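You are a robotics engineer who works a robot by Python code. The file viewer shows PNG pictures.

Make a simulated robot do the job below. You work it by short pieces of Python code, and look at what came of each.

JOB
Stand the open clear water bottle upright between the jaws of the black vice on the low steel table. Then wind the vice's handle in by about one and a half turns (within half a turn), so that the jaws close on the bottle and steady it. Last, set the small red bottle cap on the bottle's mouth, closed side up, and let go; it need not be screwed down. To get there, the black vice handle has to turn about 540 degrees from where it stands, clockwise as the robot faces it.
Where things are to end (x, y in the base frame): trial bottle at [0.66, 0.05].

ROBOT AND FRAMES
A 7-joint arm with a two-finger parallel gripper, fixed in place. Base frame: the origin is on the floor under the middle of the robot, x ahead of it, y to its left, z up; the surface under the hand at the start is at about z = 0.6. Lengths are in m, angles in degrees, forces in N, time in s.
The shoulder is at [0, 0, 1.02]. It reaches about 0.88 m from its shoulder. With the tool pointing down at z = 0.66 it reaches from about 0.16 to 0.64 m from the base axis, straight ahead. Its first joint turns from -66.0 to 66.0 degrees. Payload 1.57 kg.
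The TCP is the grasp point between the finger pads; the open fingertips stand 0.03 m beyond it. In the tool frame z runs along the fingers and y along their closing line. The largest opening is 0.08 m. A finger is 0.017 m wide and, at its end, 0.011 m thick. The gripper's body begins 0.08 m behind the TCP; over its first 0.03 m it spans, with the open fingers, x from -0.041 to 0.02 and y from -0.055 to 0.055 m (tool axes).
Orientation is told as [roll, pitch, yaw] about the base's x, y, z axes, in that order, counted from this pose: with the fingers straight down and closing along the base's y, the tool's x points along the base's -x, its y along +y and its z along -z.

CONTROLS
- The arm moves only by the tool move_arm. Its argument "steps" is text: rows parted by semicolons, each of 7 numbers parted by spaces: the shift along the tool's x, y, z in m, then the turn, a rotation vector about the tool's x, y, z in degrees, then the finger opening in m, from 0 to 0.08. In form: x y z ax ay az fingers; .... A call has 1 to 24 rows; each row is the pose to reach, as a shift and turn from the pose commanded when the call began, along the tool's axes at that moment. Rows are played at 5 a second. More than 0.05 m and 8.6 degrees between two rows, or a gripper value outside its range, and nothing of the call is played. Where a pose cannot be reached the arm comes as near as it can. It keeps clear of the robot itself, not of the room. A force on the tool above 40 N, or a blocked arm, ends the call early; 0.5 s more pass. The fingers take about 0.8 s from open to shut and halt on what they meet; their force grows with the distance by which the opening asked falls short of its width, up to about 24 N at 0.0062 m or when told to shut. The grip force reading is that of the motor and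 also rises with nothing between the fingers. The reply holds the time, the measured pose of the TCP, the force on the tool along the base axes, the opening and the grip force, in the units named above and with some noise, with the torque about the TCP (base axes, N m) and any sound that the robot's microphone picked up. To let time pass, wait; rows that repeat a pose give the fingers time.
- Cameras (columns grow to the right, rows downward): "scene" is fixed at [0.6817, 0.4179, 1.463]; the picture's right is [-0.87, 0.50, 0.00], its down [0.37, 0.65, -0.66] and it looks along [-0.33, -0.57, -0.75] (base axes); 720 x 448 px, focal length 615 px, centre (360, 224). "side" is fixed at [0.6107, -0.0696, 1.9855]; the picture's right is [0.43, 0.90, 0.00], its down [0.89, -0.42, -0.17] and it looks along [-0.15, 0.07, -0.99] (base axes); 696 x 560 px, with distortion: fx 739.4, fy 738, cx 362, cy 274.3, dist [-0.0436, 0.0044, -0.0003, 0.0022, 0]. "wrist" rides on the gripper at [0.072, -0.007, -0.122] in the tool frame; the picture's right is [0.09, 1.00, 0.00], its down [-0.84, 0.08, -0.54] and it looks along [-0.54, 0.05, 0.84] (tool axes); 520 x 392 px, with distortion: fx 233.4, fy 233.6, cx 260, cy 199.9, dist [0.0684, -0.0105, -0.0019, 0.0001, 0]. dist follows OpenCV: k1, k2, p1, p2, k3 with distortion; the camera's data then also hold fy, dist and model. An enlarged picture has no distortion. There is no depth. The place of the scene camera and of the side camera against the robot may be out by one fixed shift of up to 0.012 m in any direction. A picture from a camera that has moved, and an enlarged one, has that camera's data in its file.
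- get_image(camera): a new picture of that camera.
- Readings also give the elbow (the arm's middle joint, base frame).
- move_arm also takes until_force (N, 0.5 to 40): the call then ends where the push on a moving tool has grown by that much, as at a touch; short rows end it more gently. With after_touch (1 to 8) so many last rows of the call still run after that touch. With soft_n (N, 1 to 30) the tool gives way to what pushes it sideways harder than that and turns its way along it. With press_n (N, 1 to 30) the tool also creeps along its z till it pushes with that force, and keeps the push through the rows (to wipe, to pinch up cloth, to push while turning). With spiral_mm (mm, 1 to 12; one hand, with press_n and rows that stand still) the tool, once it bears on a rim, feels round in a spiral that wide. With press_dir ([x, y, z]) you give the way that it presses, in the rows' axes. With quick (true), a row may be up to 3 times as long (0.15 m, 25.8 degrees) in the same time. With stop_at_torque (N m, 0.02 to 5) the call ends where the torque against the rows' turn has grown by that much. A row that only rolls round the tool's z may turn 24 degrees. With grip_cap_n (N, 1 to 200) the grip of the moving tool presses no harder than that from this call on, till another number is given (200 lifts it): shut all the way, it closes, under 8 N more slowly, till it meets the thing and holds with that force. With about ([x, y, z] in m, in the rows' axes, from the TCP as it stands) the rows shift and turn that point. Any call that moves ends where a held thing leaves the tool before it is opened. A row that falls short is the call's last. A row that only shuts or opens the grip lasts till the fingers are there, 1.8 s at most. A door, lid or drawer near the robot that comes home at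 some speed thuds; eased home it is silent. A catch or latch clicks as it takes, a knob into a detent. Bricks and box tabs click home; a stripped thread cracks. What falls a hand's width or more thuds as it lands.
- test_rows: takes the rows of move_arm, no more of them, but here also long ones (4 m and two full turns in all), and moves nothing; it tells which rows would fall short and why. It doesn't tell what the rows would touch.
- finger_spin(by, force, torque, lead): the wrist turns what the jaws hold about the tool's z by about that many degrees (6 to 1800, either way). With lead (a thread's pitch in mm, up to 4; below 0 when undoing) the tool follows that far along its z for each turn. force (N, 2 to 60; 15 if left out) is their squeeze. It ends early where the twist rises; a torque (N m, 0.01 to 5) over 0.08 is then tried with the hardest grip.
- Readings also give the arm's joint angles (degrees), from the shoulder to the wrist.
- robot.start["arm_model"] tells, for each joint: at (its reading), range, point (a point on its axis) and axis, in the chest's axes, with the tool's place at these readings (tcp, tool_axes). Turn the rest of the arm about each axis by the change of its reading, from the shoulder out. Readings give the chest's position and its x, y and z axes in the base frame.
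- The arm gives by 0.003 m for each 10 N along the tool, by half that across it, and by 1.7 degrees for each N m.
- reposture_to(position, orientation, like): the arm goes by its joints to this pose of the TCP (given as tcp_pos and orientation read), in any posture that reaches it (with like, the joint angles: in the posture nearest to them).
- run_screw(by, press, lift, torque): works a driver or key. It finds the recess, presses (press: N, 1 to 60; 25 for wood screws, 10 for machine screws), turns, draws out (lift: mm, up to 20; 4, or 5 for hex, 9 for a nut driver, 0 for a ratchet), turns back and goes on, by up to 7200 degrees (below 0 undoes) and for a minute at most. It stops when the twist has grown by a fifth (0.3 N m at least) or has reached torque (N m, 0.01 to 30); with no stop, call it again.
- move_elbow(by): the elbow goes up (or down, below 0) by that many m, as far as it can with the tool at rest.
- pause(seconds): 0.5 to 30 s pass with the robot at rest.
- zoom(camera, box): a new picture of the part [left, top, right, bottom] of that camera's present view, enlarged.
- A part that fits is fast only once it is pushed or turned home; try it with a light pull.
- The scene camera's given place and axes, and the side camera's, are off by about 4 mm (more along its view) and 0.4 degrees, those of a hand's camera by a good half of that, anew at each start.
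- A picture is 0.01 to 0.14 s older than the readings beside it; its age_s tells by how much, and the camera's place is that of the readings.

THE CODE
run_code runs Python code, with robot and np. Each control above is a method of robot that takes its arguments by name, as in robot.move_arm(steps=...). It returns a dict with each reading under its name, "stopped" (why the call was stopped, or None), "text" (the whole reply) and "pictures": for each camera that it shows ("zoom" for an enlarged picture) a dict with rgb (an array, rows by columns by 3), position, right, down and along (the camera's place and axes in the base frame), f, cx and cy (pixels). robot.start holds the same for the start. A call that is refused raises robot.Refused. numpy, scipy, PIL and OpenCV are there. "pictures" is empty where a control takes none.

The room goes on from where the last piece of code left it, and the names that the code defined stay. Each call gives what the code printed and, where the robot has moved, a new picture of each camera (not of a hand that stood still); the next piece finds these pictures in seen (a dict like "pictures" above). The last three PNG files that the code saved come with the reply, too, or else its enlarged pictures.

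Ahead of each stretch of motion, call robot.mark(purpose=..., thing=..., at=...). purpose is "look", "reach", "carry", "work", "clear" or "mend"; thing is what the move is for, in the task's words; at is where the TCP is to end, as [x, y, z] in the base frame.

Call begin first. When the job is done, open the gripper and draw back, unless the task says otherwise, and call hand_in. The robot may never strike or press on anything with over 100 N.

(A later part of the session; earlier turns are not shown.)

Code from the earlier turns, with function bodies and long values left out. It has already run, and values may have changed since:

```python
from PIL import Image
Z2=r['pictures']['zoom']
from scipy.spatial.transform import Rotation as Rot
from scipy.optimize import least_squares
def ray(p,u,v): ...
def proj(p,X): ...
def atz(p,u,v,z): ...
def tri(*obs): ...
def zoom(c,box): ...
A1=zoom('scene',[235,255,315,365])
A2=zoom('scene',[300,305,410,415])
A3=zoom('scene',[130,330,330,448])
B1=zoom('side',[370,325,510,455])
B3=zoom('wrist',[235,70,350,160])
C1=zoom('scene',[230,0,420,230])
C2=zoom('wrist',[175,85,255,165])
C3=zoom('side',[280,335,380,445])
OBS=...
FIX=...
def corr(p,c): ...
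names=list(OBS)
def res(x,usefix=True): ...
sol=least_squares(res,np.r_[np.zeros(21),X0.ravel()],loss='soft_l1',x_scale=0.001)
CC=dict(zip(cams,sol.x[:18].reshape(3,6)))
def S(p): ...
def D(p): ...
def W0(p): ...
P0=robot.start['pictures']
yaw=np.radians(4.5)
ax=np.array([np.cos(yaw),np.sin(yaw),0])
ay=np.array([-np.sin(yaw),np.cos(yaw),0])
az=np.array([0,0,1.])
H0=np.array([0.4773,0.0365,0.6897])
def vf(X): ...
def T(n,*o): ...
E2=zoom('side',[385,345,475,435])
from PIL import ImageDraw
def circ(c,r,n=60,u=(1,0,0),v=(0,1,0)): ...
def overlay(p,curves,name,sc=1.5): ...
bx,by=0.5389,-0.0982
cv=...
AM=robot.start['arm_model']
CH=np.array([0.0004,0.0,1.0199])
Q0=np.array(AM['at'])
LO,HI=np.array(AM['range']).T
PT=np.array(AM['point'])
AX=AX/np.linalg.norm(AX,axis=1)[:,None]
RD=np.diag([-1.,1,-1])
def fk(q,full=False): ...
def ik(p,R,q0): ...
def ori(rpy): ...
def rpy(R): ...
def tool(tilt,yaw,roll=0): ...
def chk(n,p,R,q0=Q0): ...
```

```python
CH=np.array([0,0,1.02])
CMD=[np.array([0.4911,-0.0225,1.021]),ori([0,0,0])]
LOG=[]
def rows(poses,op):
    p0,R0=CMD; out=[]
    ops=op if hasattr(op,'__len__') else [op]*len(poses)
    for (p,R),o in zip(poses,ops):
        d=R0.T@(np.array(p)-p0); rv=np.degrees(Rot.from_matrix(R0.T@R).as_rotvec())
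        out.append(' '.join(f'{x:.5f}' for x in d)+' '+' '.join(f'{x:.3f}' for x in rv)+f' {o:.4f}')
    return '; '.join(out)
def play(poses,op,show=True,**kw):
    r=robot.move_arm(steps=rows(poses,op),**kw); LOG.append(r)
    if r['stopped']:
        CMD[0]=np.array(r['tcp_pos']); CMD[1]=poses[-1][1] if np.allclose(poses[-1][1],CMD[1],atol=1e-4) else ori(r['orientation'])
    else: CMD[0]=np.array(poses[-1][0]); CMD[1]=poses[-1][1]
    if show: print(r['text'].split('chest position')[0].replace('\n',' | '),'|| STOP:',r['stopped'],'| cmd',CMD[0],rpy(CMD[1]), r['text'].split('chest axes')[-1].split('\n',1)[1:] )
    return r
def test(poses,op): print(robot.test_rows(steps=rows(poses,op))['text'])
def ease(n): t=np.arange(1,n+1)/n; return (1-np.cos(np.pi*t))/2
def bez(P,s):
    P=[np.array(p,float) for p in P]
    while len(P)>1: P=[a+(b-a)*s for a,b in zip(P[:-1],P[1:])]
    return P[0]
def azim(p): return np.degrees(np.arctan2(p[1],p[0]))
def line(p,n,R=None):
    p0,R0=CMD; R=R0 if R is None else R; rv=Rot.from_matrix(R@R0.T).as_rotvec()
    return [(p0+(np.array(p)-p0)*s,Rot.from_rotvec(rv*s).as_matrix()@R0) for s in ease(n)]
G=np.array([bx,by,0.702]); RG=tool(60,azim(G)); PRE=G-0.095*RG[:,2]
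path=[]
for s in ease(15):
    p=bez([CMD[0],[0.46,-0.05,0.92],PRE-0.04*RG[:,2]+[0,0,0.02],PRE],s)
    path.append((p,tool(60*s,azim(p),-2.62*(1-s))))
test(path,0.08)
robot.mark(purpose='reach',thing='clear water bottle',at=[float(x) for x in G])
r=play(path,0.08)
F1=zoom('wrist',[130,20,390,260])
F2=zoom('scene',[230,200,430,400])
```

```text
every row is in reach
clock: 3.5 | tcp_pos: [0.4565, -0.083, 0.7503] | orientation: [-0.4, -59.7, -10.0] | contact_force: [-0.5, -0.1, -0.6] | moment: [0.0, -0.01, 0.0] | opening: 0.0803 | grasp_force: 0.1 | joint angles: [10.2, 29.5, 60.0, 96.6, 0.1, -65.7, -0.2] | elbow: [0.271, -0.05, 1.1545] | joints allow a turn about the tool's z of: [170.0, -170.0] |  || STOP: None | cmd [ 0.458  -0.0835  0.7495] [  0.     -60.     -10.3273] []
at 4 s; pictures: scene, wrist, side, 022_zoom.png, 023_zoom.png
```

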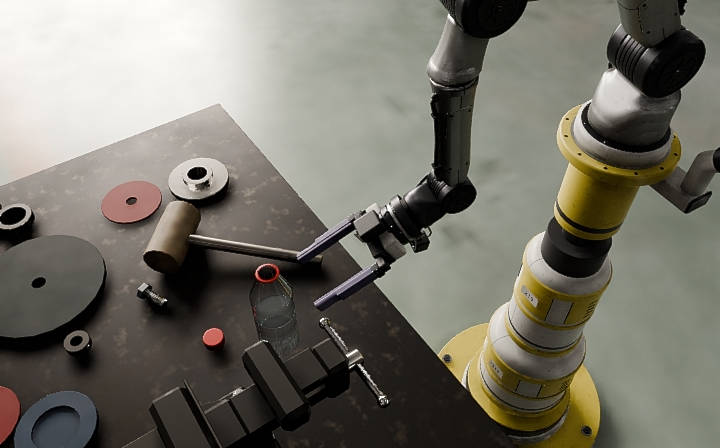

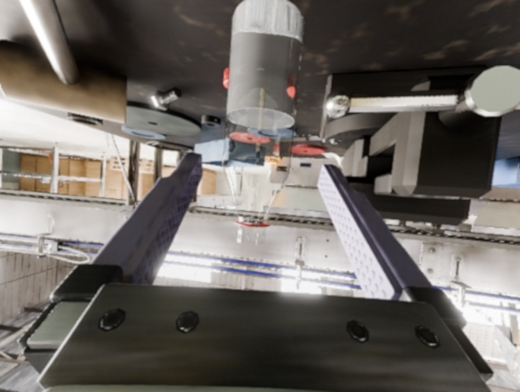

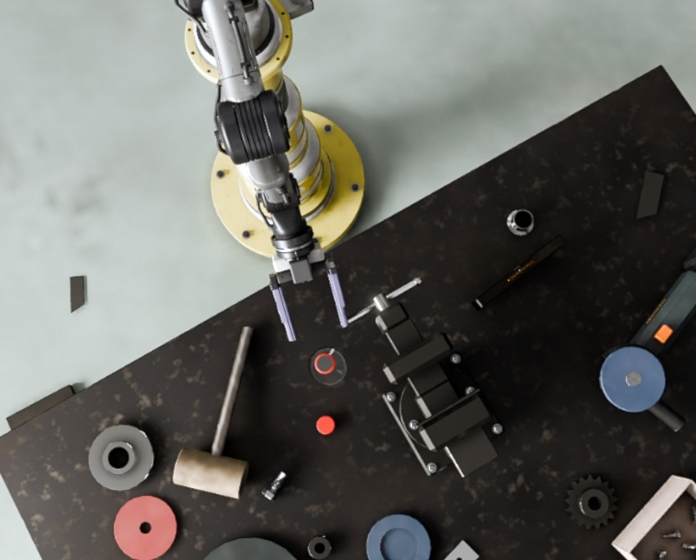

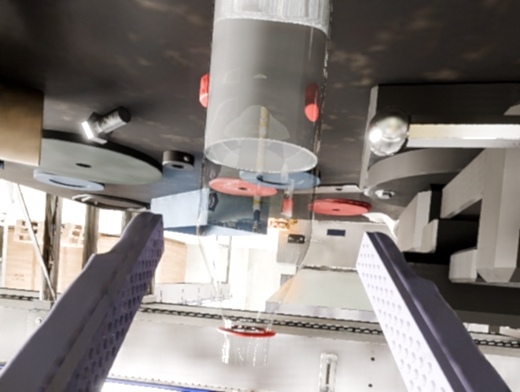

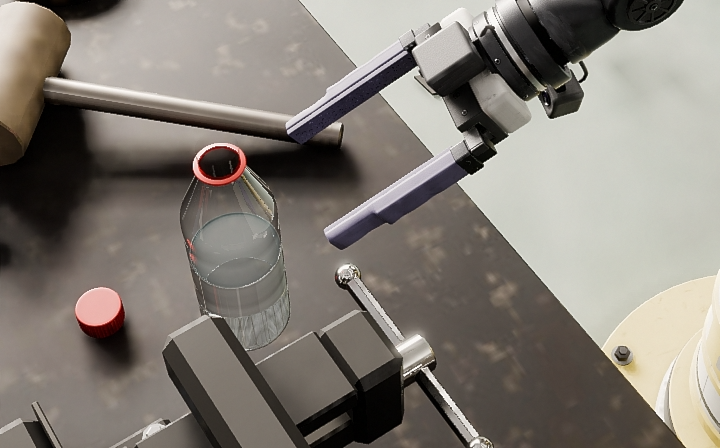

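```python
V1=seen
G1=zoom('wrist',[215,195,295,255])
G2=zoom('wrist',[315,50,520,230])
G3=zoom('side',[255,255,425,395])
for p in (V1['wrist'],F1,G1,G2): print({k:v for k,v in p.items() if k!='rgb'})
def camtool(p,r):
    R=ori(r['orientation']); return R.T@(p['position']-r['tcp_pos']),R.T@p['right'],R.T@p['along']
print(camtool(P0['wrist'],robot.start)); print(camtool(r['pictures']['wrist'],r) if r['pictures'] else camtool(F1,r))
```

```text
{'position': array([ 0.318 , -0.0633,  0.7492]), 'right': array([ 0.1312,  0.9879, -0.0819]), 'down': array([-0.0321,  0.0868,  0.9957]), 'along': array([ 0.9909, -0.1281,  0.0431]), 'f': 233.4, 'cx': 260.0, 'cy': 199.9, 'fy': 233.6, 'dist': array([ 0.0684, -0.0105, -0.0019,  0.0001,  0.    ]), 'model': 'radial', 'age_s': 0.02}
{'position': array([ 0.318 , -0.0633,  0.7492]), 'right': array([ 0.1312,  0.9879, -0.0819]), 'down': array([-0.0321,  0.0868,  0.9957]), 'along': array([ 0.9909, -0.1281,  0.0431]), 'f': 392.4, 'cx': 260.0, 'cy': 290.9, 'age_s': 0.02}
{'position': array([ 0.318 , -0.0633,  0.7492]), 'right': array([ 0.1312,  0.9879, -0.0819]), 'down': array([-0.0321,  0.0868,  0.9957]), 'along': array([ 0.9909, -0.1281,  0.0431]), 'f': 1519.6, 'cx': 292.2, 'cy': 32.9, 'age_s': 0.02}
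{'position': array([ 0.318 , -0.0633,  0.7492]), 'right': array([ 0.1312,  0.9879, -0.0819]), 'down': array([-0.0321,  0.0868,  0.9957]), 'along': array([ 0.9909, -0.1281,  0.0431]), 'f': 521.8, 'cx': -50.6, 'cy': 324.4, 'age_s': 0.02}
(array([ 0.0739, -0.0054, -0.1234]), array([0.0921, 0.9957, 0.0017]), array([-0.5387,  0.0482,  0.8412]))
(array([ 0.0715, -0.0055, -0.1201]), array([ 0.0921,  0.9957, -0.0022]), array([-0.5408,  0.0518,  0.8397]))
at 4 s; pictures: 025_zoom.png, 026_zoom.png, 027_zoom.png
```

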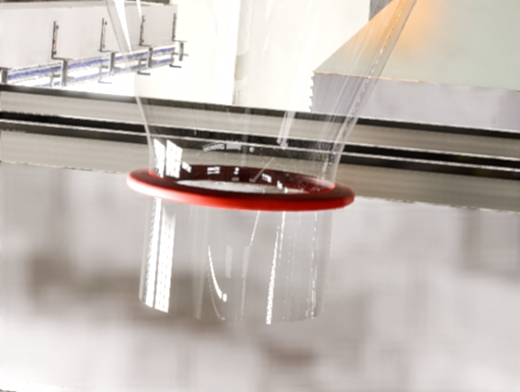

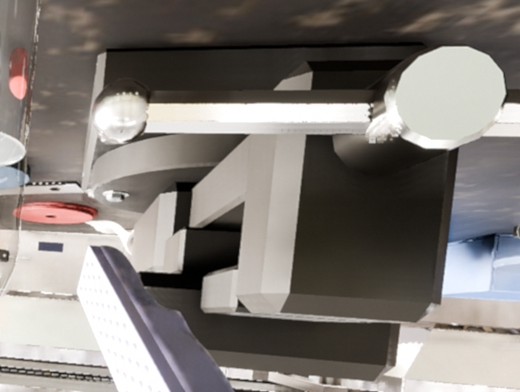

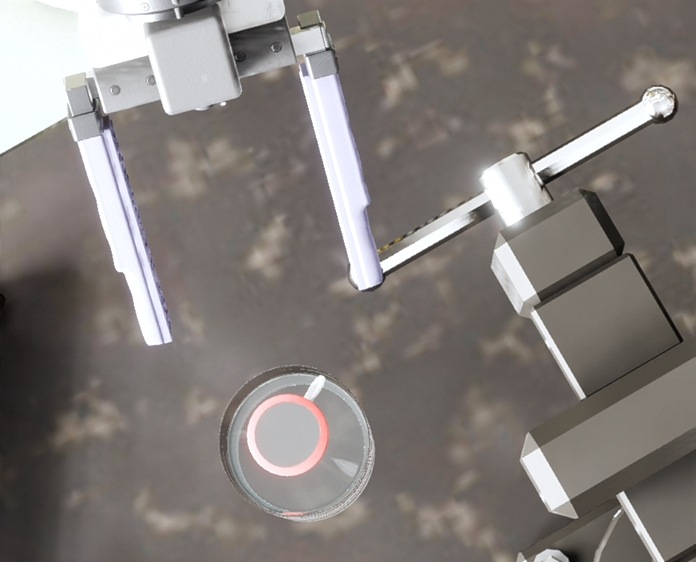

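```python
OBS['mouth']+=[('w1',G1,241,187)]
OBS['ballm']+=[('w1',G2,121,110)]
OBS['ballp'][1]=('side',G3,659,104)
for k in('mj2','mj4'): OBS.pop(k,None)
r1=LOG[0]; R1=ori(r1['orientation']); p1=(np.array(r1['tcp_pos'])*2+CMD[0])/3
FIX['tipp1']=(p1+R1@[0,0.0457,0.03],[('scene',F2,334,238),('side',G3,372,286)])
FIX['tipm1']=(p1+R1@[0,-0.0457,0.03],[('scene',F2,294,133),('side',G3,159,342)])
for k in('tipp1','tipm1'):
    print(k,FIX[k][0],tri(*[(corr(p,CC[c]),u,v) for c,p,u,v in FIX[k][1]]))
def BA():
    global CC,PTS
    names=list(OBS); cams=sorted({o[0] for n in names for o in OBS[n]}); nc=len(cams)
    X0=np.array([tri(*[(p,u,v) for c,p,u,v in OBS[n]])[0] for n in names])
    def res(x):
        C=dict(zip(cams,x[:6*nc].reshape(nc,6))); sh=x[6*nc:6*nc+3]; X=x[6*nc+3:].reshape(-1,3); r=[]
        for n,P in zip(names,X):
            for c,p,u,v in OBS[n]: r+=list((proj(corr(p,C[c]),P)[0]-[u,v])/1.3)
        for k,(P,o) in FIX.items():
            for c,p,u,v in o: r+=list((proj(corr(p,C[c]),P)[0]-[u,v])/3)
        r+=list(sh/0.006)
        for c in cams:
            if c in('scene','side'): r+=list((C[c][:3]-sh)/0.004)+list(C[c][3:]/0.005)
            else: r+=list(C[c][:3]/0.002)+list(C[c][3:]/0.004)
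        return np.array(r)
    sol=least_squares(res,np.r_[np.zeros(6*nc+3),X0.ravel()],loss='soft_l1',f_scale=2,x_scale=0.001)
    CC=dict(zip(cams,sol.x[:6*nc].reshape(nc,6))); PTS=dict(zip(names,sol.x[6*nc+3:].reshape(-1,3)))
    for c in cams: print(c,CC[c])
    print('cost',sol.cost)
    for n,P in PTS.items(): print(n,P,[np.round(proj(corr(p,CC[c]),P)[0]-[u,v],1).tolist() for c,p,u,v in OBS[n]])
    for k,(P,o) in FIX.items(): print(k,[np.round(proj(corr(p,CC[c]),P)[0]-[u,v],1).tolist() for c,p,u,v in o])
BA()
```

```text
tipp1 [ 0.4907 -0.0429  0.7347] (array([ 0.4928, -0.0397,  0.7391]), [0.0021, 0.0021])
tipm1 [ 0.4743 -0.1328  0.7351] (array([ 0.4756, -0.1321,  0.7346]), [0.0016, 0.0016])
scene [ 0.0023  0.0001  0.0111 -0.0013  0.0019 -0.0001]
side [ 0.0025  0.0011  0.011  -0.0003 -0.0015  0.0009]
w1 [ 0.0008 -0.0016 -0.0005  0.0009  0.0007 -0.0014]
wrist [ 0.0025 -0.0002 -0.0048 -0.0014  0.0021 -0.0008]
cost 17.239746932320262
mouth [ 0.5371 -0.0991  0.7812] [[-0.3, -0.2], [0.1, -0.9], [-0.1, 0.5], [-0.1, -0.2]]
cap [ 0.6297 -0.1497  0.6136] [[-0.8, 0.0], [0.7, -0.5], [-0.7, -0.7]]
ballm [ 0.4815 -0.04    0.6877] [[0.8, 0.4], [-0.3, 1.2], [-0.3, -0.1], [0.0, 0.3]]
ballp [0.4696 0.1105 0.6901] [[1.0, 0.0], [-0.3, -0.0], [-0.5, 0.9]]
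red [ 0.6575 -0.5277  0.601 ] [[0.2, -0.1], [0.3, 0.3], [-0.1, -0.3]]
grey [ 0.8521 -0.4043  0.6102] [[-0.0, -0.0], [0.1, -0.0]]
flange [ 0.522  -0.5181  0.6197] [[0.8, -0.2], [0.2, 0.6]]
collar [ 0.8225 -0.2529  0.612 ] [[-0.4, 0.1], [-0.2, -0.4]]
mj1 [ 0.5858 -0.008   0.7687] [[-0.8, 0.2], [-0.2, -0.9]]
mj3 [0.6011 0.0974 0.7691] [[1.0, -0.3], [0.3, 1.2]]
fj1 [0.7017 0.0017 0.77  ] [[0.5, -0.2], [0.2, 0.6]]
fj2 [0.7363 0.004  0.7691] [[-0.3, -0.7], [0.8, 0.3], [0.3, -1.3]]
fj3 [0.7301 0.1081 0.7671] [[0.4, -0.4], [-0.9, 0.1]]
pl1 [ 0.6924 -0.0072  0.7685] [[-0.2, -0.1], [-0.2, 0.2], [0.6, -0.2]]
pl2 [0.6849 0.1121 0.7667] [[-0.2, 0.2], [0.4, -0.1]]
b1 [ 0.6341 -0.0207  0.6447] [[-0.6, 0.2], [1.0, 0.1]]
b2 [ 0.6951 -0.0057  0.6658] [[-0.4, 0.2], [0.6, 0.1]]
b3 [0.6858 0.1101 0.666 ] [[0.1, -0.1], [-0.3, 0.0]]
b4 [ 0.7781 -0.0094  0.6447] [[-0.6, 0.3], [0.6, 0.1]]
tipp [[-3.1, 4.0]]
tipm [[-3.3, 2.1]]
tipp1 [[-3.7, 1.6], [-5.6, -2.4]]
tipm1 [[-2.5, 0.3], [0.3, -2.8]]
at 4 s; pictures: none, as the robot has not moved
```

```python
bx,by=PTS['mouth'][:2]
G=np.array([bx+0.001,by,0.703])
r=play(line(G,7),0.08)
r=play([(G,RG)]*1,0.0,grip_cap_n=18)
H1=zoom('wrist',[150,0,370,392])
H2=zoom('side',[265,295,385,405])
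H3=zoom('scene',[230,240,370,370])
```

```text
clock: 5.4 | tcp_pos: [0.5371, -0.0987, 0.7041] | orientation: [-0.4, -59.7, -10.0] | contact_force: [-0.2, -0.2, -0.5] | moment: [0.02, 0.0, 0.04] | opening: 0.0803 | grasp_force: 0.0 | joint angles: [10.5, 43.9, 52.8, 79.5, -0.2, -56.0, -0.1] | elbow: [0.3006, -0.0568, 1.1009] | joints allow a turn about the tool's z of: [170.0, -170.0] |  || STOP: None | cmd [ 0.5381 -0.0991  0.703 ] [  0.     -60.     -10.3273] []
clock: 6.3 | tcp_pos: [0.5369, -0.0989, 0.7037] | orientation: [0.3, -60.2, -10.6] | contact_force: [-0.1, -0.4, 0.2] | mean force: [-0.01, -0.21, 0.39] | moment: [0.03, -0.02, -0.01] | opening: 0.063 | grasp_force: 16.8 | joint angles: [10.6, 44.1, 53.1, 79.3, -0.4, -56.8, 0.2] | elbow: [0.3038, -0.055, 1.1019] | joints allow a turn about the tool's z of: [170.0, -170.0] |  || STOP: None | cmd [ 0.5381 -0.0991  0.703 ] [  0.     -60.     -10.3273] []
at 6 s; pictures: scene, wrist, side, 030_zoom.png, 031_zoom.png, 032_zoom.png
```

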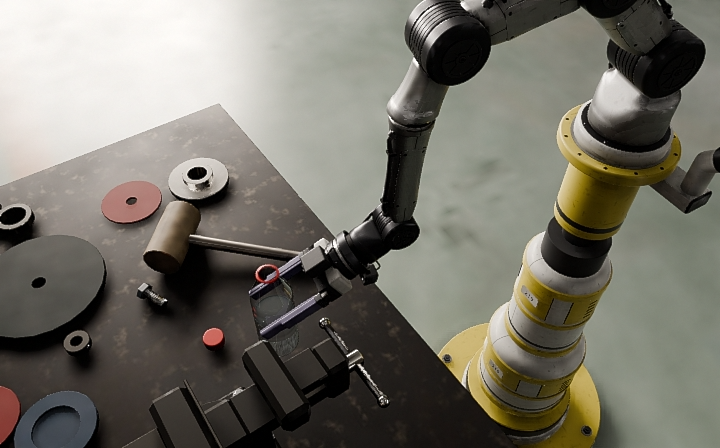

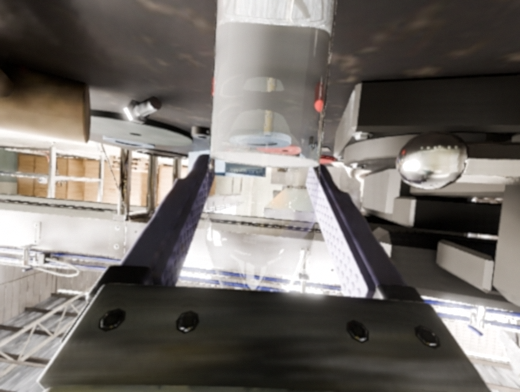

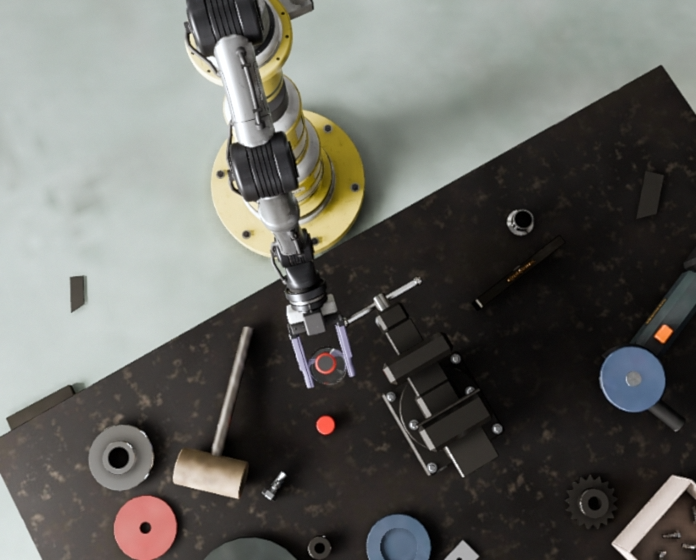

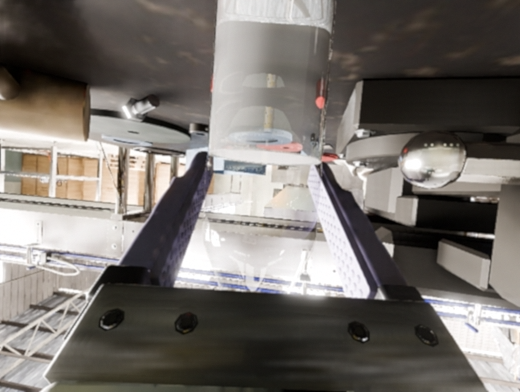

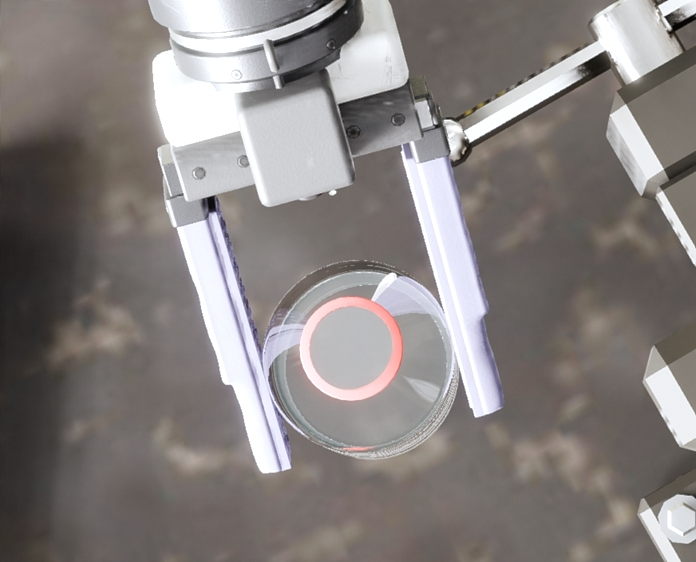

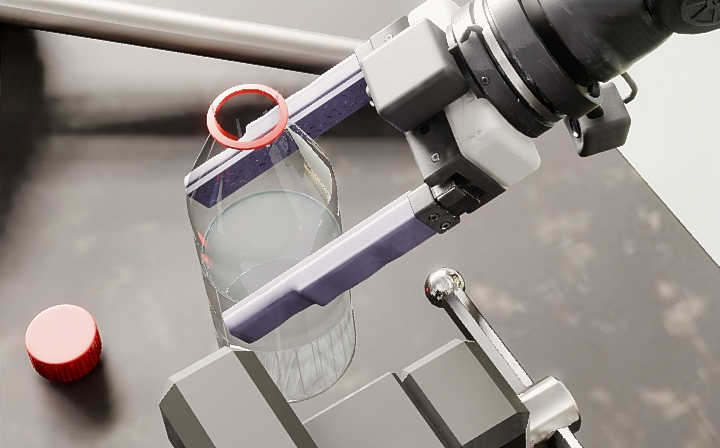

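```python
H0=(PTS['ballm']+PTS['ballp'])/2
mf=np.mean([vf(atz(D(E2),144,246,0.76)),vf(atz(D(E2),483,47,0.76))],0); pf=np.mean([vf(atz(D(E2),263,495,0.768)),vf(atz(D(E2),649,271,0.768))],0)
print(H0,mf,pf)
def vb(x,y,z): P=H0+x*ax+y*ay; P[2]=z; return P
ring=T('ring now',(S(H3),248,117),(D(H2),351.5,349))
gapc=(mf[0]+pf[0])/2
OVER=vb(gapc+0.001,0,0.703+0.18); print(OVER)
path=[]
for s in ease(18):
    p=bez([G,G+[0,0,0.17],G+[0.03,0.01,0.25],OVER+[0,0,0.045],OVER],s)
    path.append((p,tool(60,azim(p))))
    v=vf(p); dx=max(0.099-v[0],0,v[0]-0.14); dy=max(-0.06-v[1],0)
    print(v, 'side clr %.3f'%(np.hypot(dx,dy)-0.033),'bottom over jaw %.3f'%(v[2]-0.103-0.769))
test(path,0.0)
```

```text
[0.4755 0.0353 0.6889] [0.1396 0.0002 0.76  ] [0.2114 0.0005 0.768 ]
ring now [ 0.5376 -0.0982  0.7802] [ 0.0514 -0.1379  0.7802] [0.0002, 0.0002]
[0.6515 0.0491 0.883 ]
[ 0.0519 -0.1389  0.7081] side clr 0.059 bottom over jaw -0.164
[ 0.052  -0.1388  0.723 ] side clr 0.059 bottom over jaw -0.149
[ 0.0527 -0.1385  0.7461] side clr 0.058 bottom over jaw -0.126
[ 0.0545 -0.1376  0.7751] side clr 0.056 bottom over jaw -0.097
[ 0.0583 -0.1351  0.807 ] side clr 0.052 bottom over jaw -0.065
[ 0.0647 -0.1302  0.8387] side clr 0.045 bottom over jaw -0.033
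[ 0.0742 -0.1217  0.8673] side clr 0.034 bottom over jaw -0.005
[ 0.0869 -0.1091  0.8905] side clr 0.018 bottom over jaw 0.018
[ 0.1023 -0.0926  0.9067] side clr -0.000 bottom over jaw 0.035
[ 0.1191 -0.0733  0.9158] side clr -0.020 bottom over jaw 0.044
[ 0.1356 -0.0533  0.9183] side clr -0.033 bottom over jaw 0.046
[ 0.1503 -0.0347  0.9156] side clr -0.023 bottom over jaw 0.044
[ 0.1619 -0.0197  0.9095] side clr -0.011 bottom over jaw 0.037
[ 0.1698 -0.0092  0.9019] side clr -0.003 bottom over jaw 0.030
[ 0.1741 -0.0032  0.8944] side clr 0.001 bottom over jaw 0.022
[ 0.176  -0.0007  0.8883] side clr 0.003 bottom over jaw 0.016
[ 0.1765 -0.      0.8844] side clr 0.003 bottom over jaw 0.012
[0.1765 0.     0.883 ] side clr 0.003 bottom over jaw 0.011
every row is in reach
at 6 s; pictures: scene, wrist, side
```

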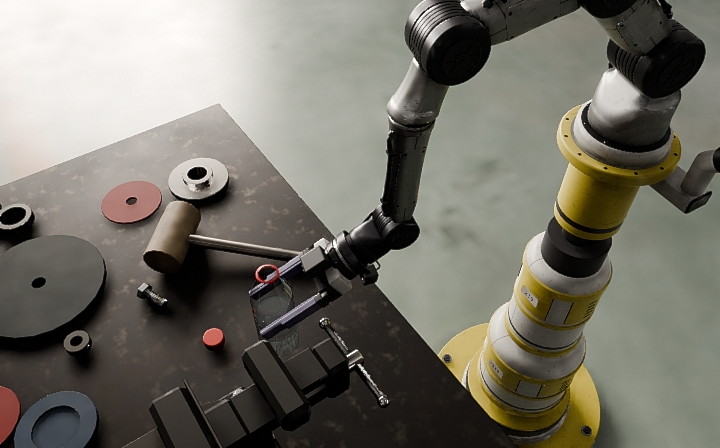

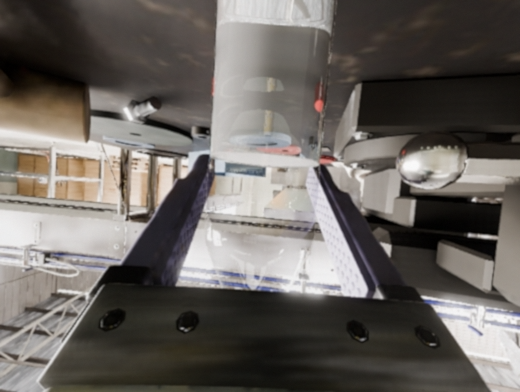

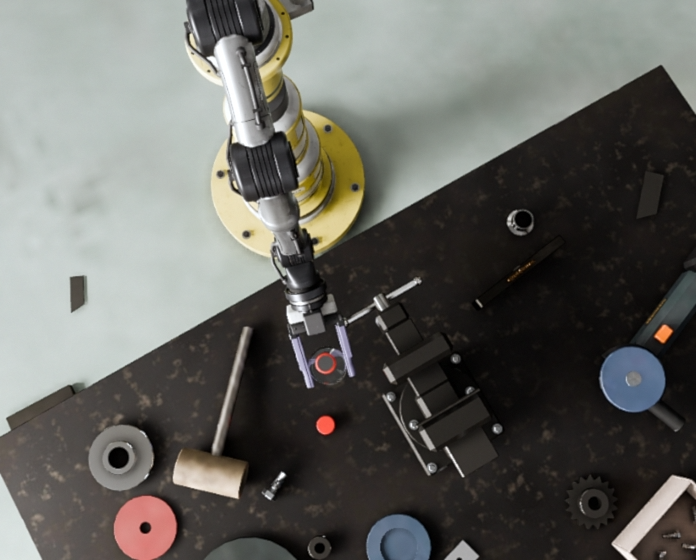

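```python
robot.mark(purpose='carry',thing='clear water bottle',at=[float(OVER[0]),float(OVER[1]),0.829])
r=play(path,0.0)
I1=zoom('side',[365,320,505,450])
I2=zoom('scene',[100,290,320,448])
```

```text
clock: 10.2 | tcp_pos: [0.652, 0.0487, 0.8822] | orientation: [-0.2, -60.1, 4.3] | contact_force: [-0.7, 0.4, -3.5] | moment: [0.0, -0.01, -0.02] | opening: 0.063 | grasp_force: 16.6 | joint angles: [-4.4, 31.1, 37.2, 78.2, 0.6, -26.6, -0.4] | elbow: [0.2767, 0.0213, 1.219] | joints allow a turn about the tool's z of: [170.0, -170.0] |  || STOP: None | cmd [0.6515 0.0491 0.883 ] [ -0.     -60.       4.3109] []
at 10 s; pictures: scene, wrist, side, 037_zoom.png, 038_zoom.png
```

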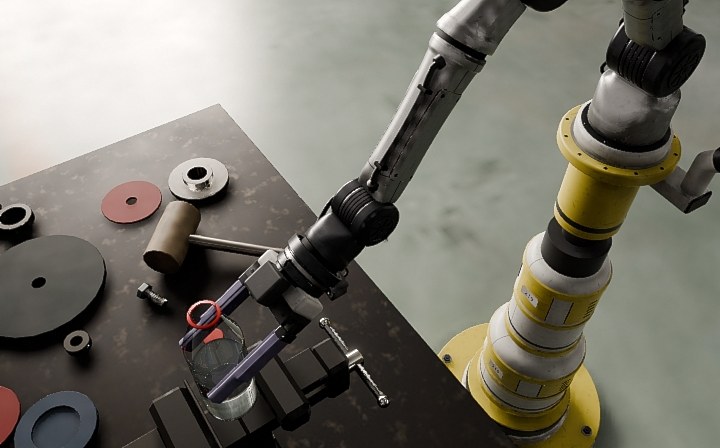

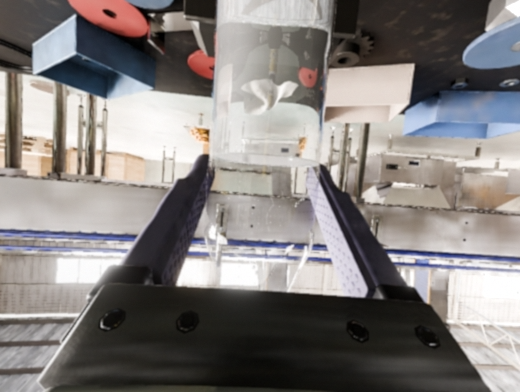

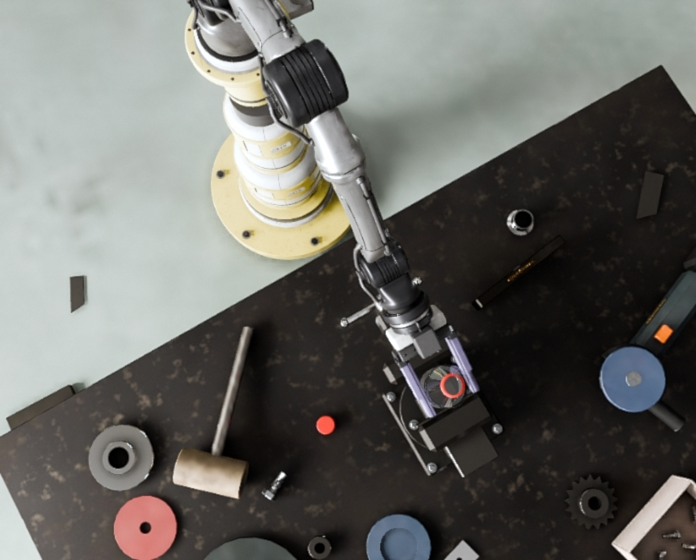

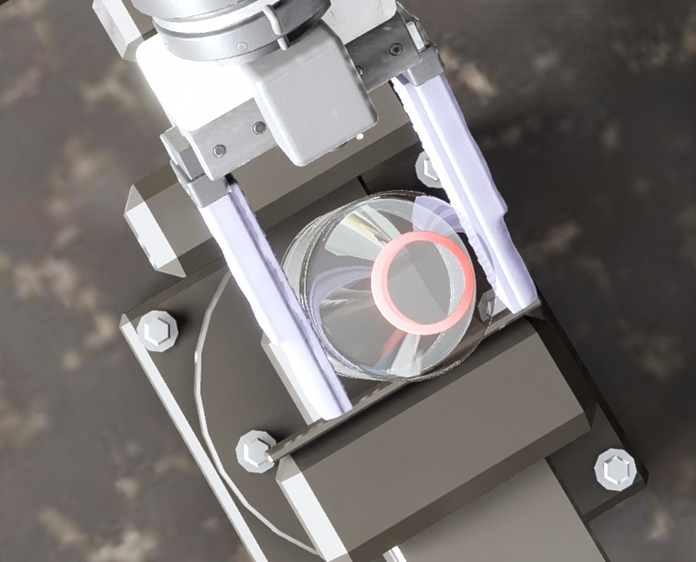

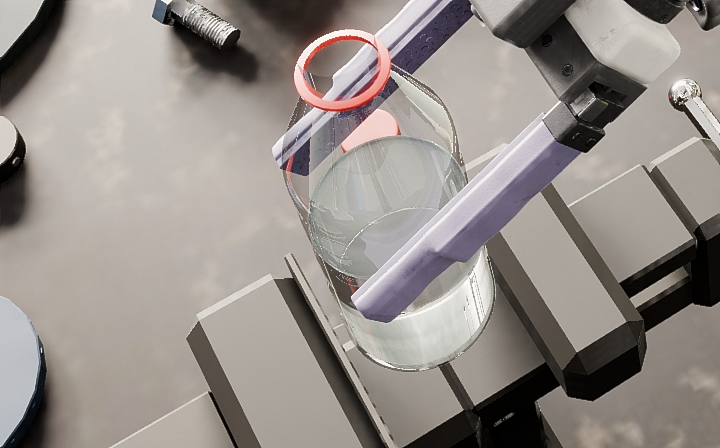

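```python
ring=T('ring now',(S(I2),342.5,70),(D(I1),423.5,283))
cv=[circ(ring,0.0165),circ(ring-[0,0,0.18],0.0315),circ(ring-[0,0,0.055],0.0315),np.array([vb(mf[0],-.06,.76),vb(mf[0],.06,.76)]),np.array([vb(pf[0],-.06,.768),vb(pf[0],.06,.768)])]
overlay(S(I2),cv,'o1.png');overlay(D(I1),cv,'o2.png')
```

```text
ring now [0.6515 0.0522 0.9628] [0.1768 0.0031 0.9628] [0.0009, 0.0009]
at 10 s; pictures: o1.png, o2.png
```

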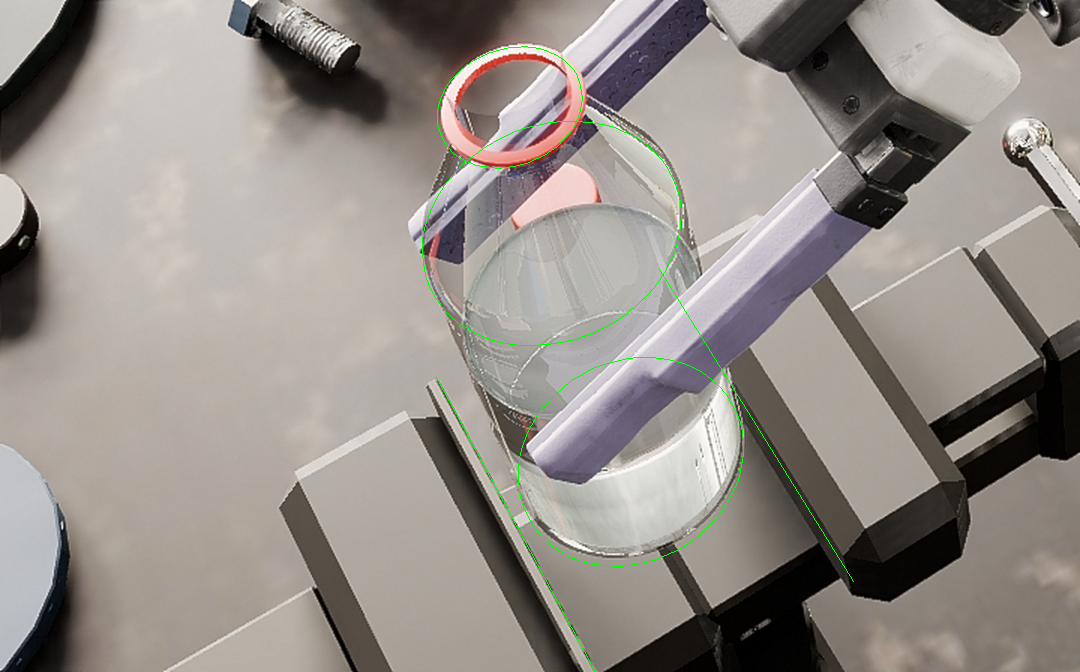

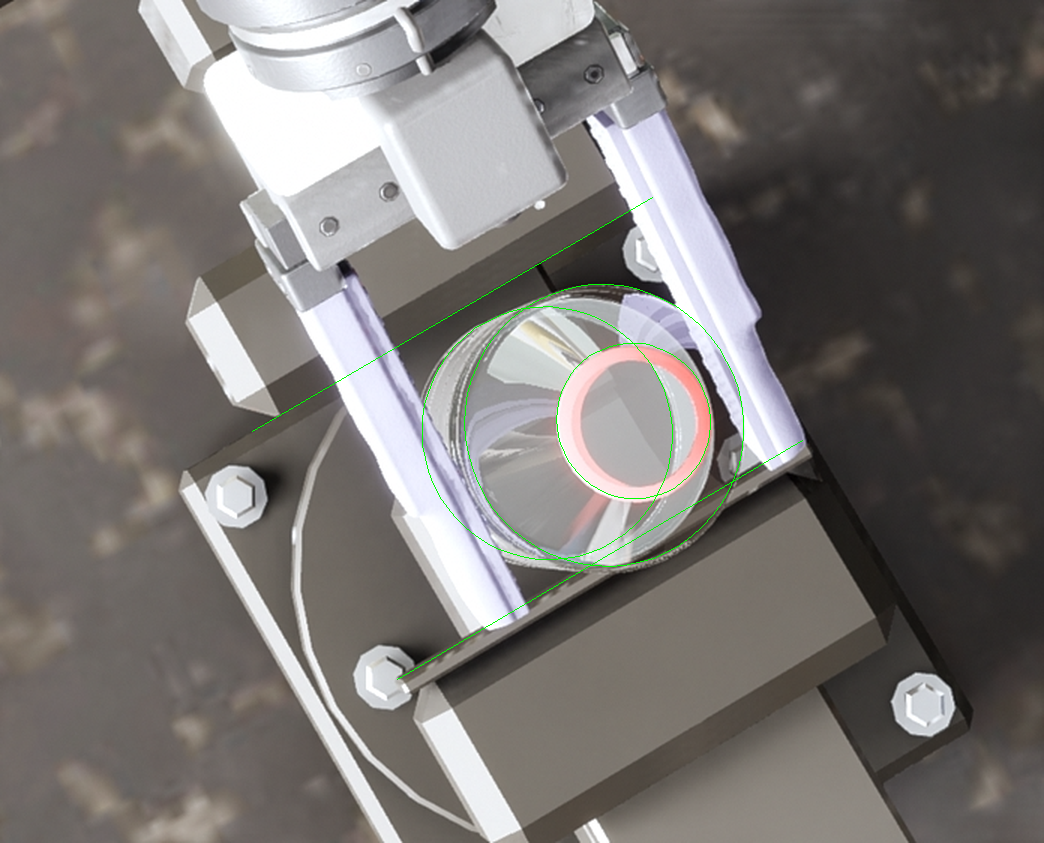

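```python
Rv=CMD[1]; P=OVER-0.0005*ax
zs=[0.878,0.873,0.868,0.863,0.858,0.853,0.848,0.843,0.838,0.834,0.831,0.829,0.8275,0.826,0.8245,0.823,0.8215,0.82]
r=play([(np.array([P[0],P[1],z]),Rv) for z in zs],0.0,until_force=3.0)
J1=zoom('side',[365,320,505,450])
J2=zoom('scene',[100,290,320,448])
```

```text
clock: 14.0 | tcp_pos: [0.6517, 0.0501, 0.8262] | orientation: [-0.1, -60.1, 4.2] | contact_force: [0.3, 0.3, -0.7] | moment: [0.04, -0.03, -0.01] | opening: 0.063 | grasp_force: 17.1 | joint angles: [-4.4, 37.7, 39.4, 74.8, 0.5, -31.9, -0.3] | elbow: [0.2971, 0.0245, 1.1788] | joints allow a turn about the tool's z of: [170.0, -170.0] |  || STOP: stopped in row 17: the force on the tool changed by as much as was asked; the commanded pose now lies on the row's line, as far along as the tool got | cmd [0.6517 0.0501 0.8262] [ -0.     -60.       4.3109] ["stopped in row 17: the force on the tool changed by as much as was asked; the commanded pose now lies on the row's line, as far along as the tool got"]
at 14 s; pictures: scene, wrist, side, 041_zoom.png, 042_zoom.png
```

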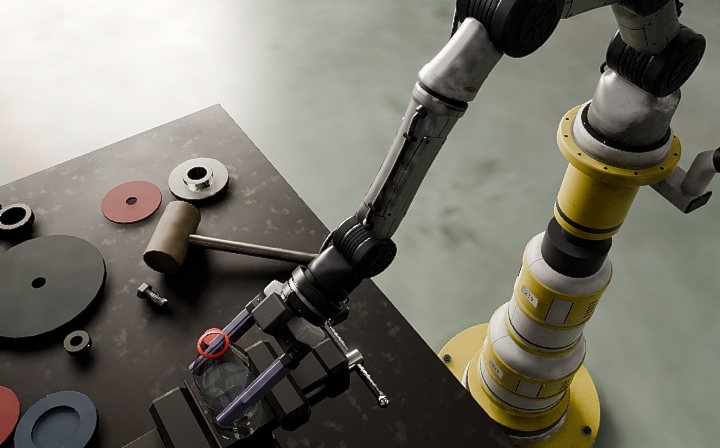

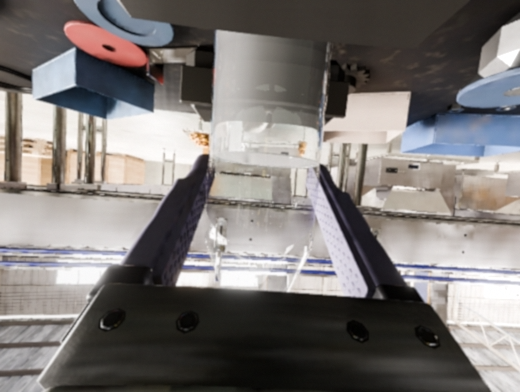

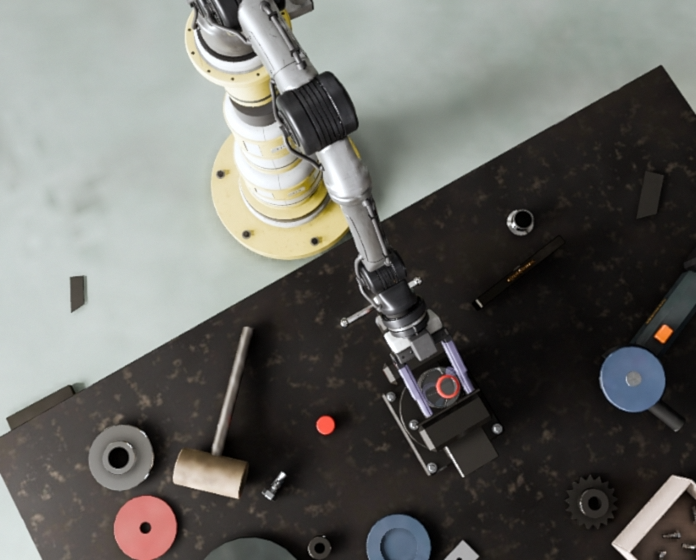

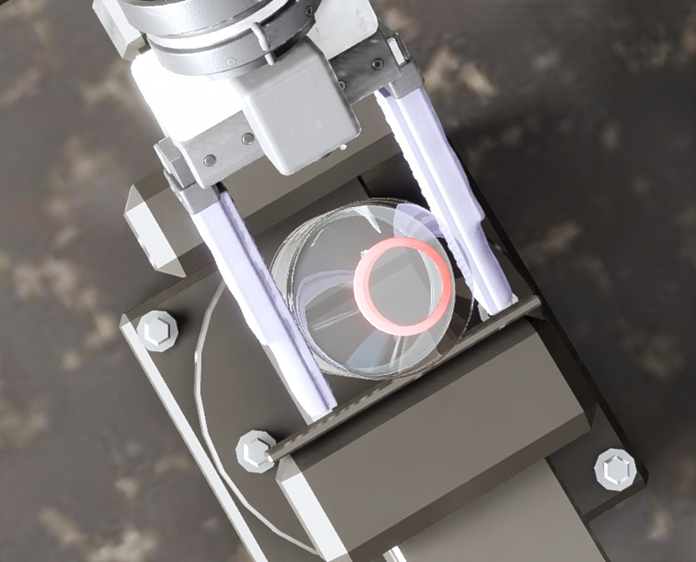

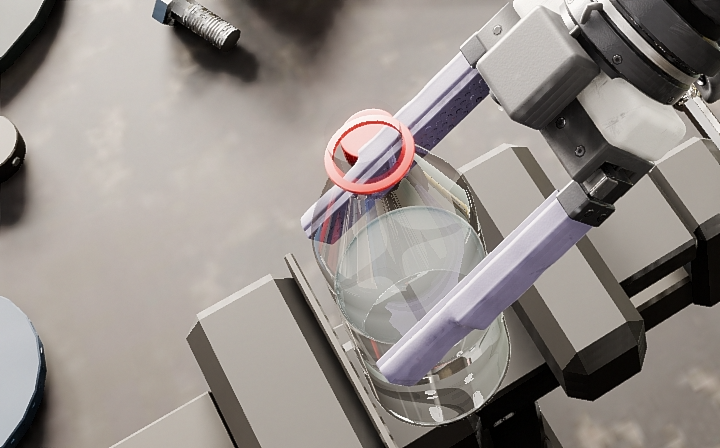

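```python
CMD[0]=np.array([P[0],P[1],0.8262])
RHO=0.056; PITCH=0.005
def crank(psi,back=0.0):
    a=np.radians(psi); adv=PITCH*max(psi+16,0)/360
    c=H0+(adv-back)*ax+RHO*(-np.cos(a)*ay-np.sin(a)*az)
    tilt=72-11*np.sin(a)
    w=np.exp(-(((psi-270+180)%360-180)/62)**4)
    d=0.0165*(1-w)+0.0095*w
    R=tool(tilt,4.4)
    return c+(d-0.03)*R[:,2],R
pS,RS=crank(-28)
print(vf(pS))
robot.mark(purpose='clear',thing='clear water bottle',at=[float(x) for x in vb(0.09,0,0.835)])
r=play([(CMD[0],CMD[1])],0.08)
p0=CMD[0].copy(); path=[];ops=[]
for s in ease(17):
    p=bez([p0,vb(0.05,0,0.84),vb(-0.03,0,0.85),vb(-0.035,-0.052,0.78),pS],s)
    R=tool(60+(72+11*np.sin(np.radians(28))-60)*s,4.31+0.09*s)
    path.append((p,R)); ops.append(0.08 if vf(p)[0]>0.085 else 0.0)
    print(vf(p+0.03*R[:,2]),ops[-1])
test(path,ops)
```

```text
[-0.0157 -0.0494  0.7188]
clock: 14.6 | tcp_pos: [0.6517, 0.0502, 0.8262] | orientation: [-0.1, -60.1, 4.2] | contact_force: [-0.4, -0.6, -0.2] | mean force: [-0.27, -0.48, -0.05] | moment: [0.02, 0.01, 0.02] | opening: 0.0797 | grasp_force: 0.1 | joint angles: [-4.4, 37.7, 39.4, 74.8, 0.5, -31.9, -0.3] | elbow: [0.2971, 0.0245, 1.1788] | joints allow a turn about the tool's z of: [170.0, -170.0] |  || STOP: None | cmd [0.651  0.0491 0.8262] [ -0.     -60.       4.3109] []
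[ 0.1977 -0.0001  0.8117] 0.08
[ 0.1854 -0.0001  0.8133] 0.08
[ 0.1662 -0.0002  0.8157] 0.08
[ 0.1417 -0.0005  0.8184] 0.08
[ 0.1144 -0.0015  0.8207] 0.08
[ 0.0867 -0.0036  0.8214] 0.0
[ 0.061  -0.0073  0.8194] 0.0
[ 0.0393 -0.0128  0.8137] 0.0
[ 0.023  -0.0198  0.804 ] 0.0
[ 0.0122 -0.0277  0.7907] 0.0
[ 0.0066 -0.0353  0.775 ] 0.0
[ 0.005  -0.0417  0.7586] 0.0
[ 0.0061 -0.0461  0.7431] 0.0
[ 0.0085 -0.0486  0.7299] 0.0
[ 0.0111 -0.0495  0.7201] 0.0
[ 0.0129 -0.0495  0.7141] 0.0
[ 0.0136 -0.0495  0.7121] 0.0
every row is in reach
at 15 s; pictures: scene, wrist, side
```

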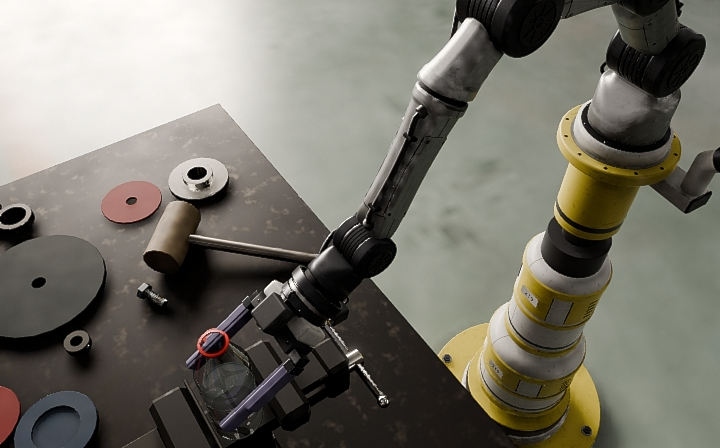

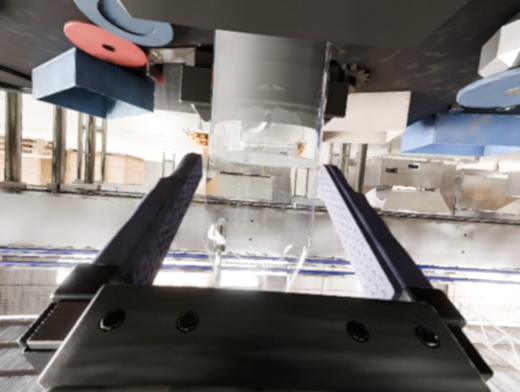

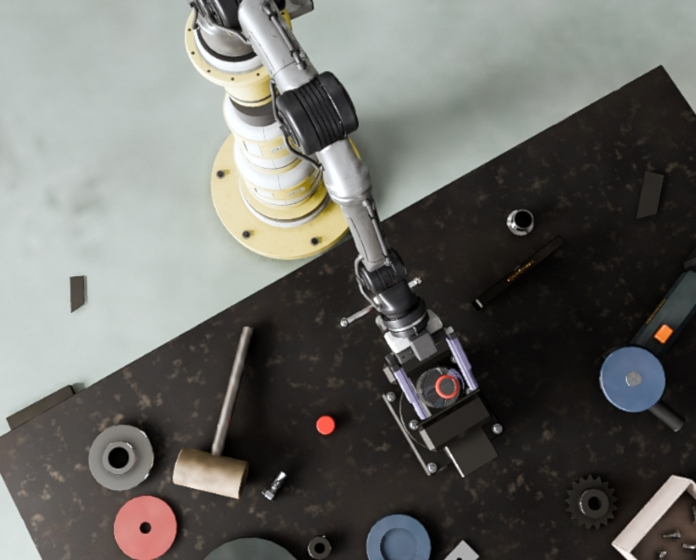

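```python
ops[5]=0.08
robot.mark(purpose='reach',thing='black vice handle',at=[float(x) for x in pS])
r=play(path,ops)
K1=zoom('side',[325,265,425,345])
K2=zoom('scene',[290,285,410,415])
K3=zoom('side',[365,320,505,450])
```

```text
clock: 18.3 | tcp_pos: [0.4646, -0.0146, 0.7186] | orientation: [-0.5, -77.0, 4.8] | contact_force: [0.2, -0.3, 0.5] | moment: [0.0, -0.02, 0.03] | opening: 0.0 | grasp_force: 8.6 | joint angles: [7.0, 42.0, 70.8, 79.0, -11.1, -88.7, -2.4] | elbow: [0.2807, -0.0349, 1.0605] | joints allow a turn about the tool's z of: [170.0, -170.0] |  || STOP: None | cmd [ 0.4638 -0.0152  0.7188] [  0.     -77.1642   4.4   ] []
at 18 s; pictures: scene, wrist, side, 048_zoom.png, 049_zoom.png, 050_zoom.png
```

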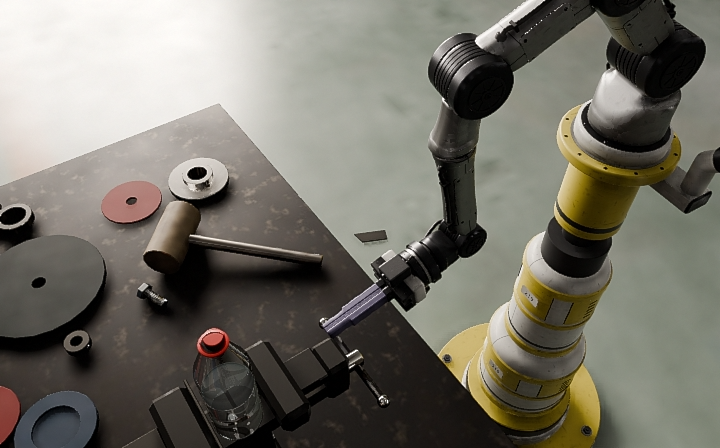

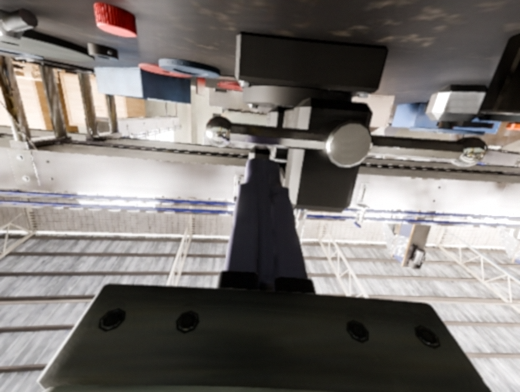

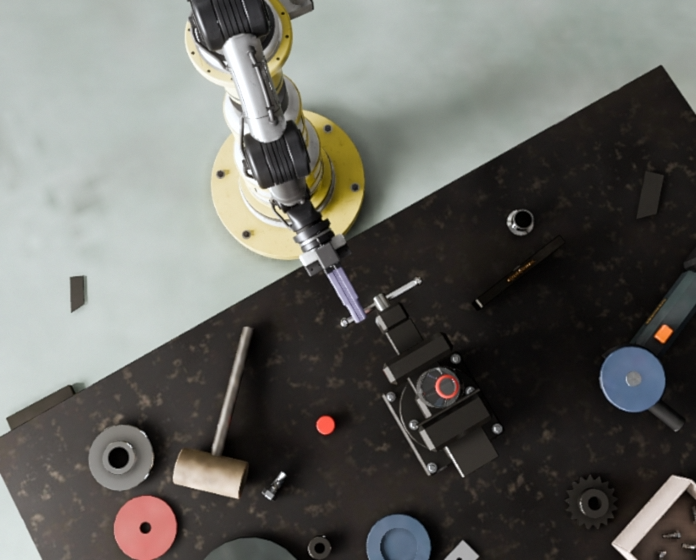

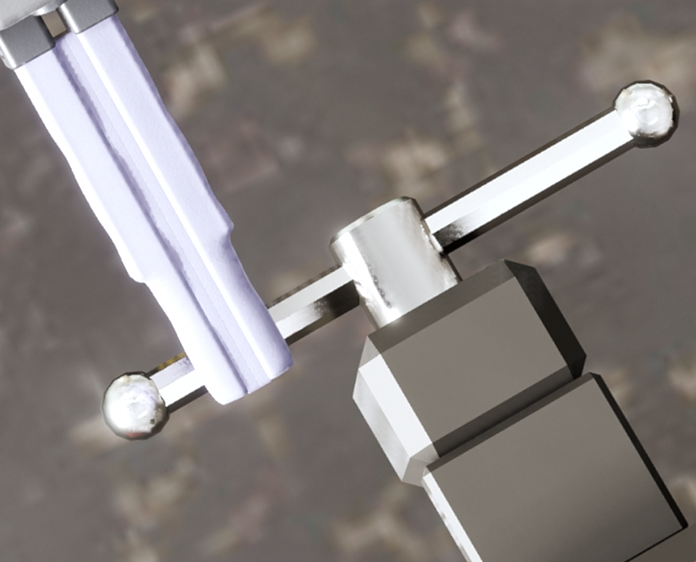

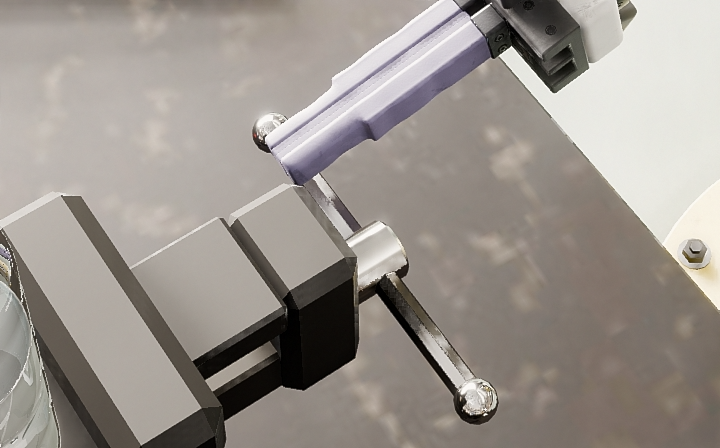

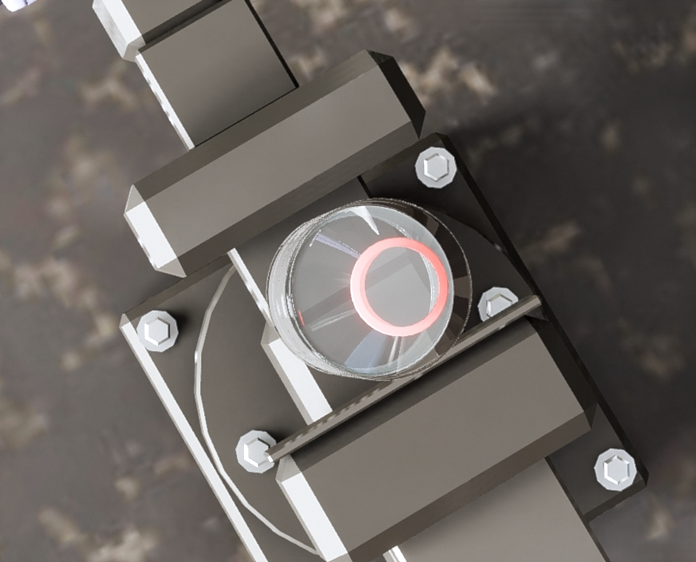

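```python
print('tip top edge',vf(atz(D(K1),258,388,0.72)),'pred',vf(CMD[0]+CMD[1]@[-0.0085,0,0.03]))
print('tip corners',vf(atz(D(K1),218,403,0.718)),vf(atz(D(K1),294,364,0.718)))
print('step',vf(atz(D(K1),131,279,0.722)),vf(atz(D(K1),233,224,0.722)))
print('balls',vf(atz(D(K1),135,405,0.689)),vf(atz(D(K1),647,114,0.689)))
print('block front',vf(atz(D(K1),369,335,0.734)),vf(atz(D(K1),505,260,0.734)),'side',vf(atz(D(K1),353,397,0.734)))
T('tip tri',(S(K2),272,148),(D(K1),258,388))
ring0=atz(D(K3),400,286,0.905); print('ring',vf(ring0))
psis1=[-24,-18,-11,-2,9,22,36,51,66,81,96,111,126,140,152,160,164]
test([crank(a) for a in psis1],0)
test([crank(a) for a in np.linspace(0,540,24)],0)
L1=zoom('wrist',[80,0,160,60])
L2=zoom('wrist',[190,90,390,230])
```

```text
tip top edge [ 0.0144 -0.0477  0.72  ] pred [ 0.0155 -0.0495  0.7204]
tip corners [ 0.0125 -0.0581  0.718 ] [ 0.0135 -0.0368  0.718 ]
step [-0.0249 -0.0617  0.722 ] [-0.0242 -0.0327  0.722 ]
balls [-0.0002 -0.0754  0.689 ] [0.0002 0.076  0.689 ]
block front [ 0.018  -0.0181  0.734 ] [0.0186 0.0204 0.734 ] side [ 0.0293 -0.0293  0.734 ]
tip tri [ 0.4946 -0.0115  0.7255] [ 0.0153 -0.0481  0.7255] [0.0004, 0.0004]
ring [0.1772 0.0021 0.905 ]
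every row is in reach
every row is in reach
at 18 s; pictures: scene, wrist, side, 054_zoom.png, 055_zoom.png
```

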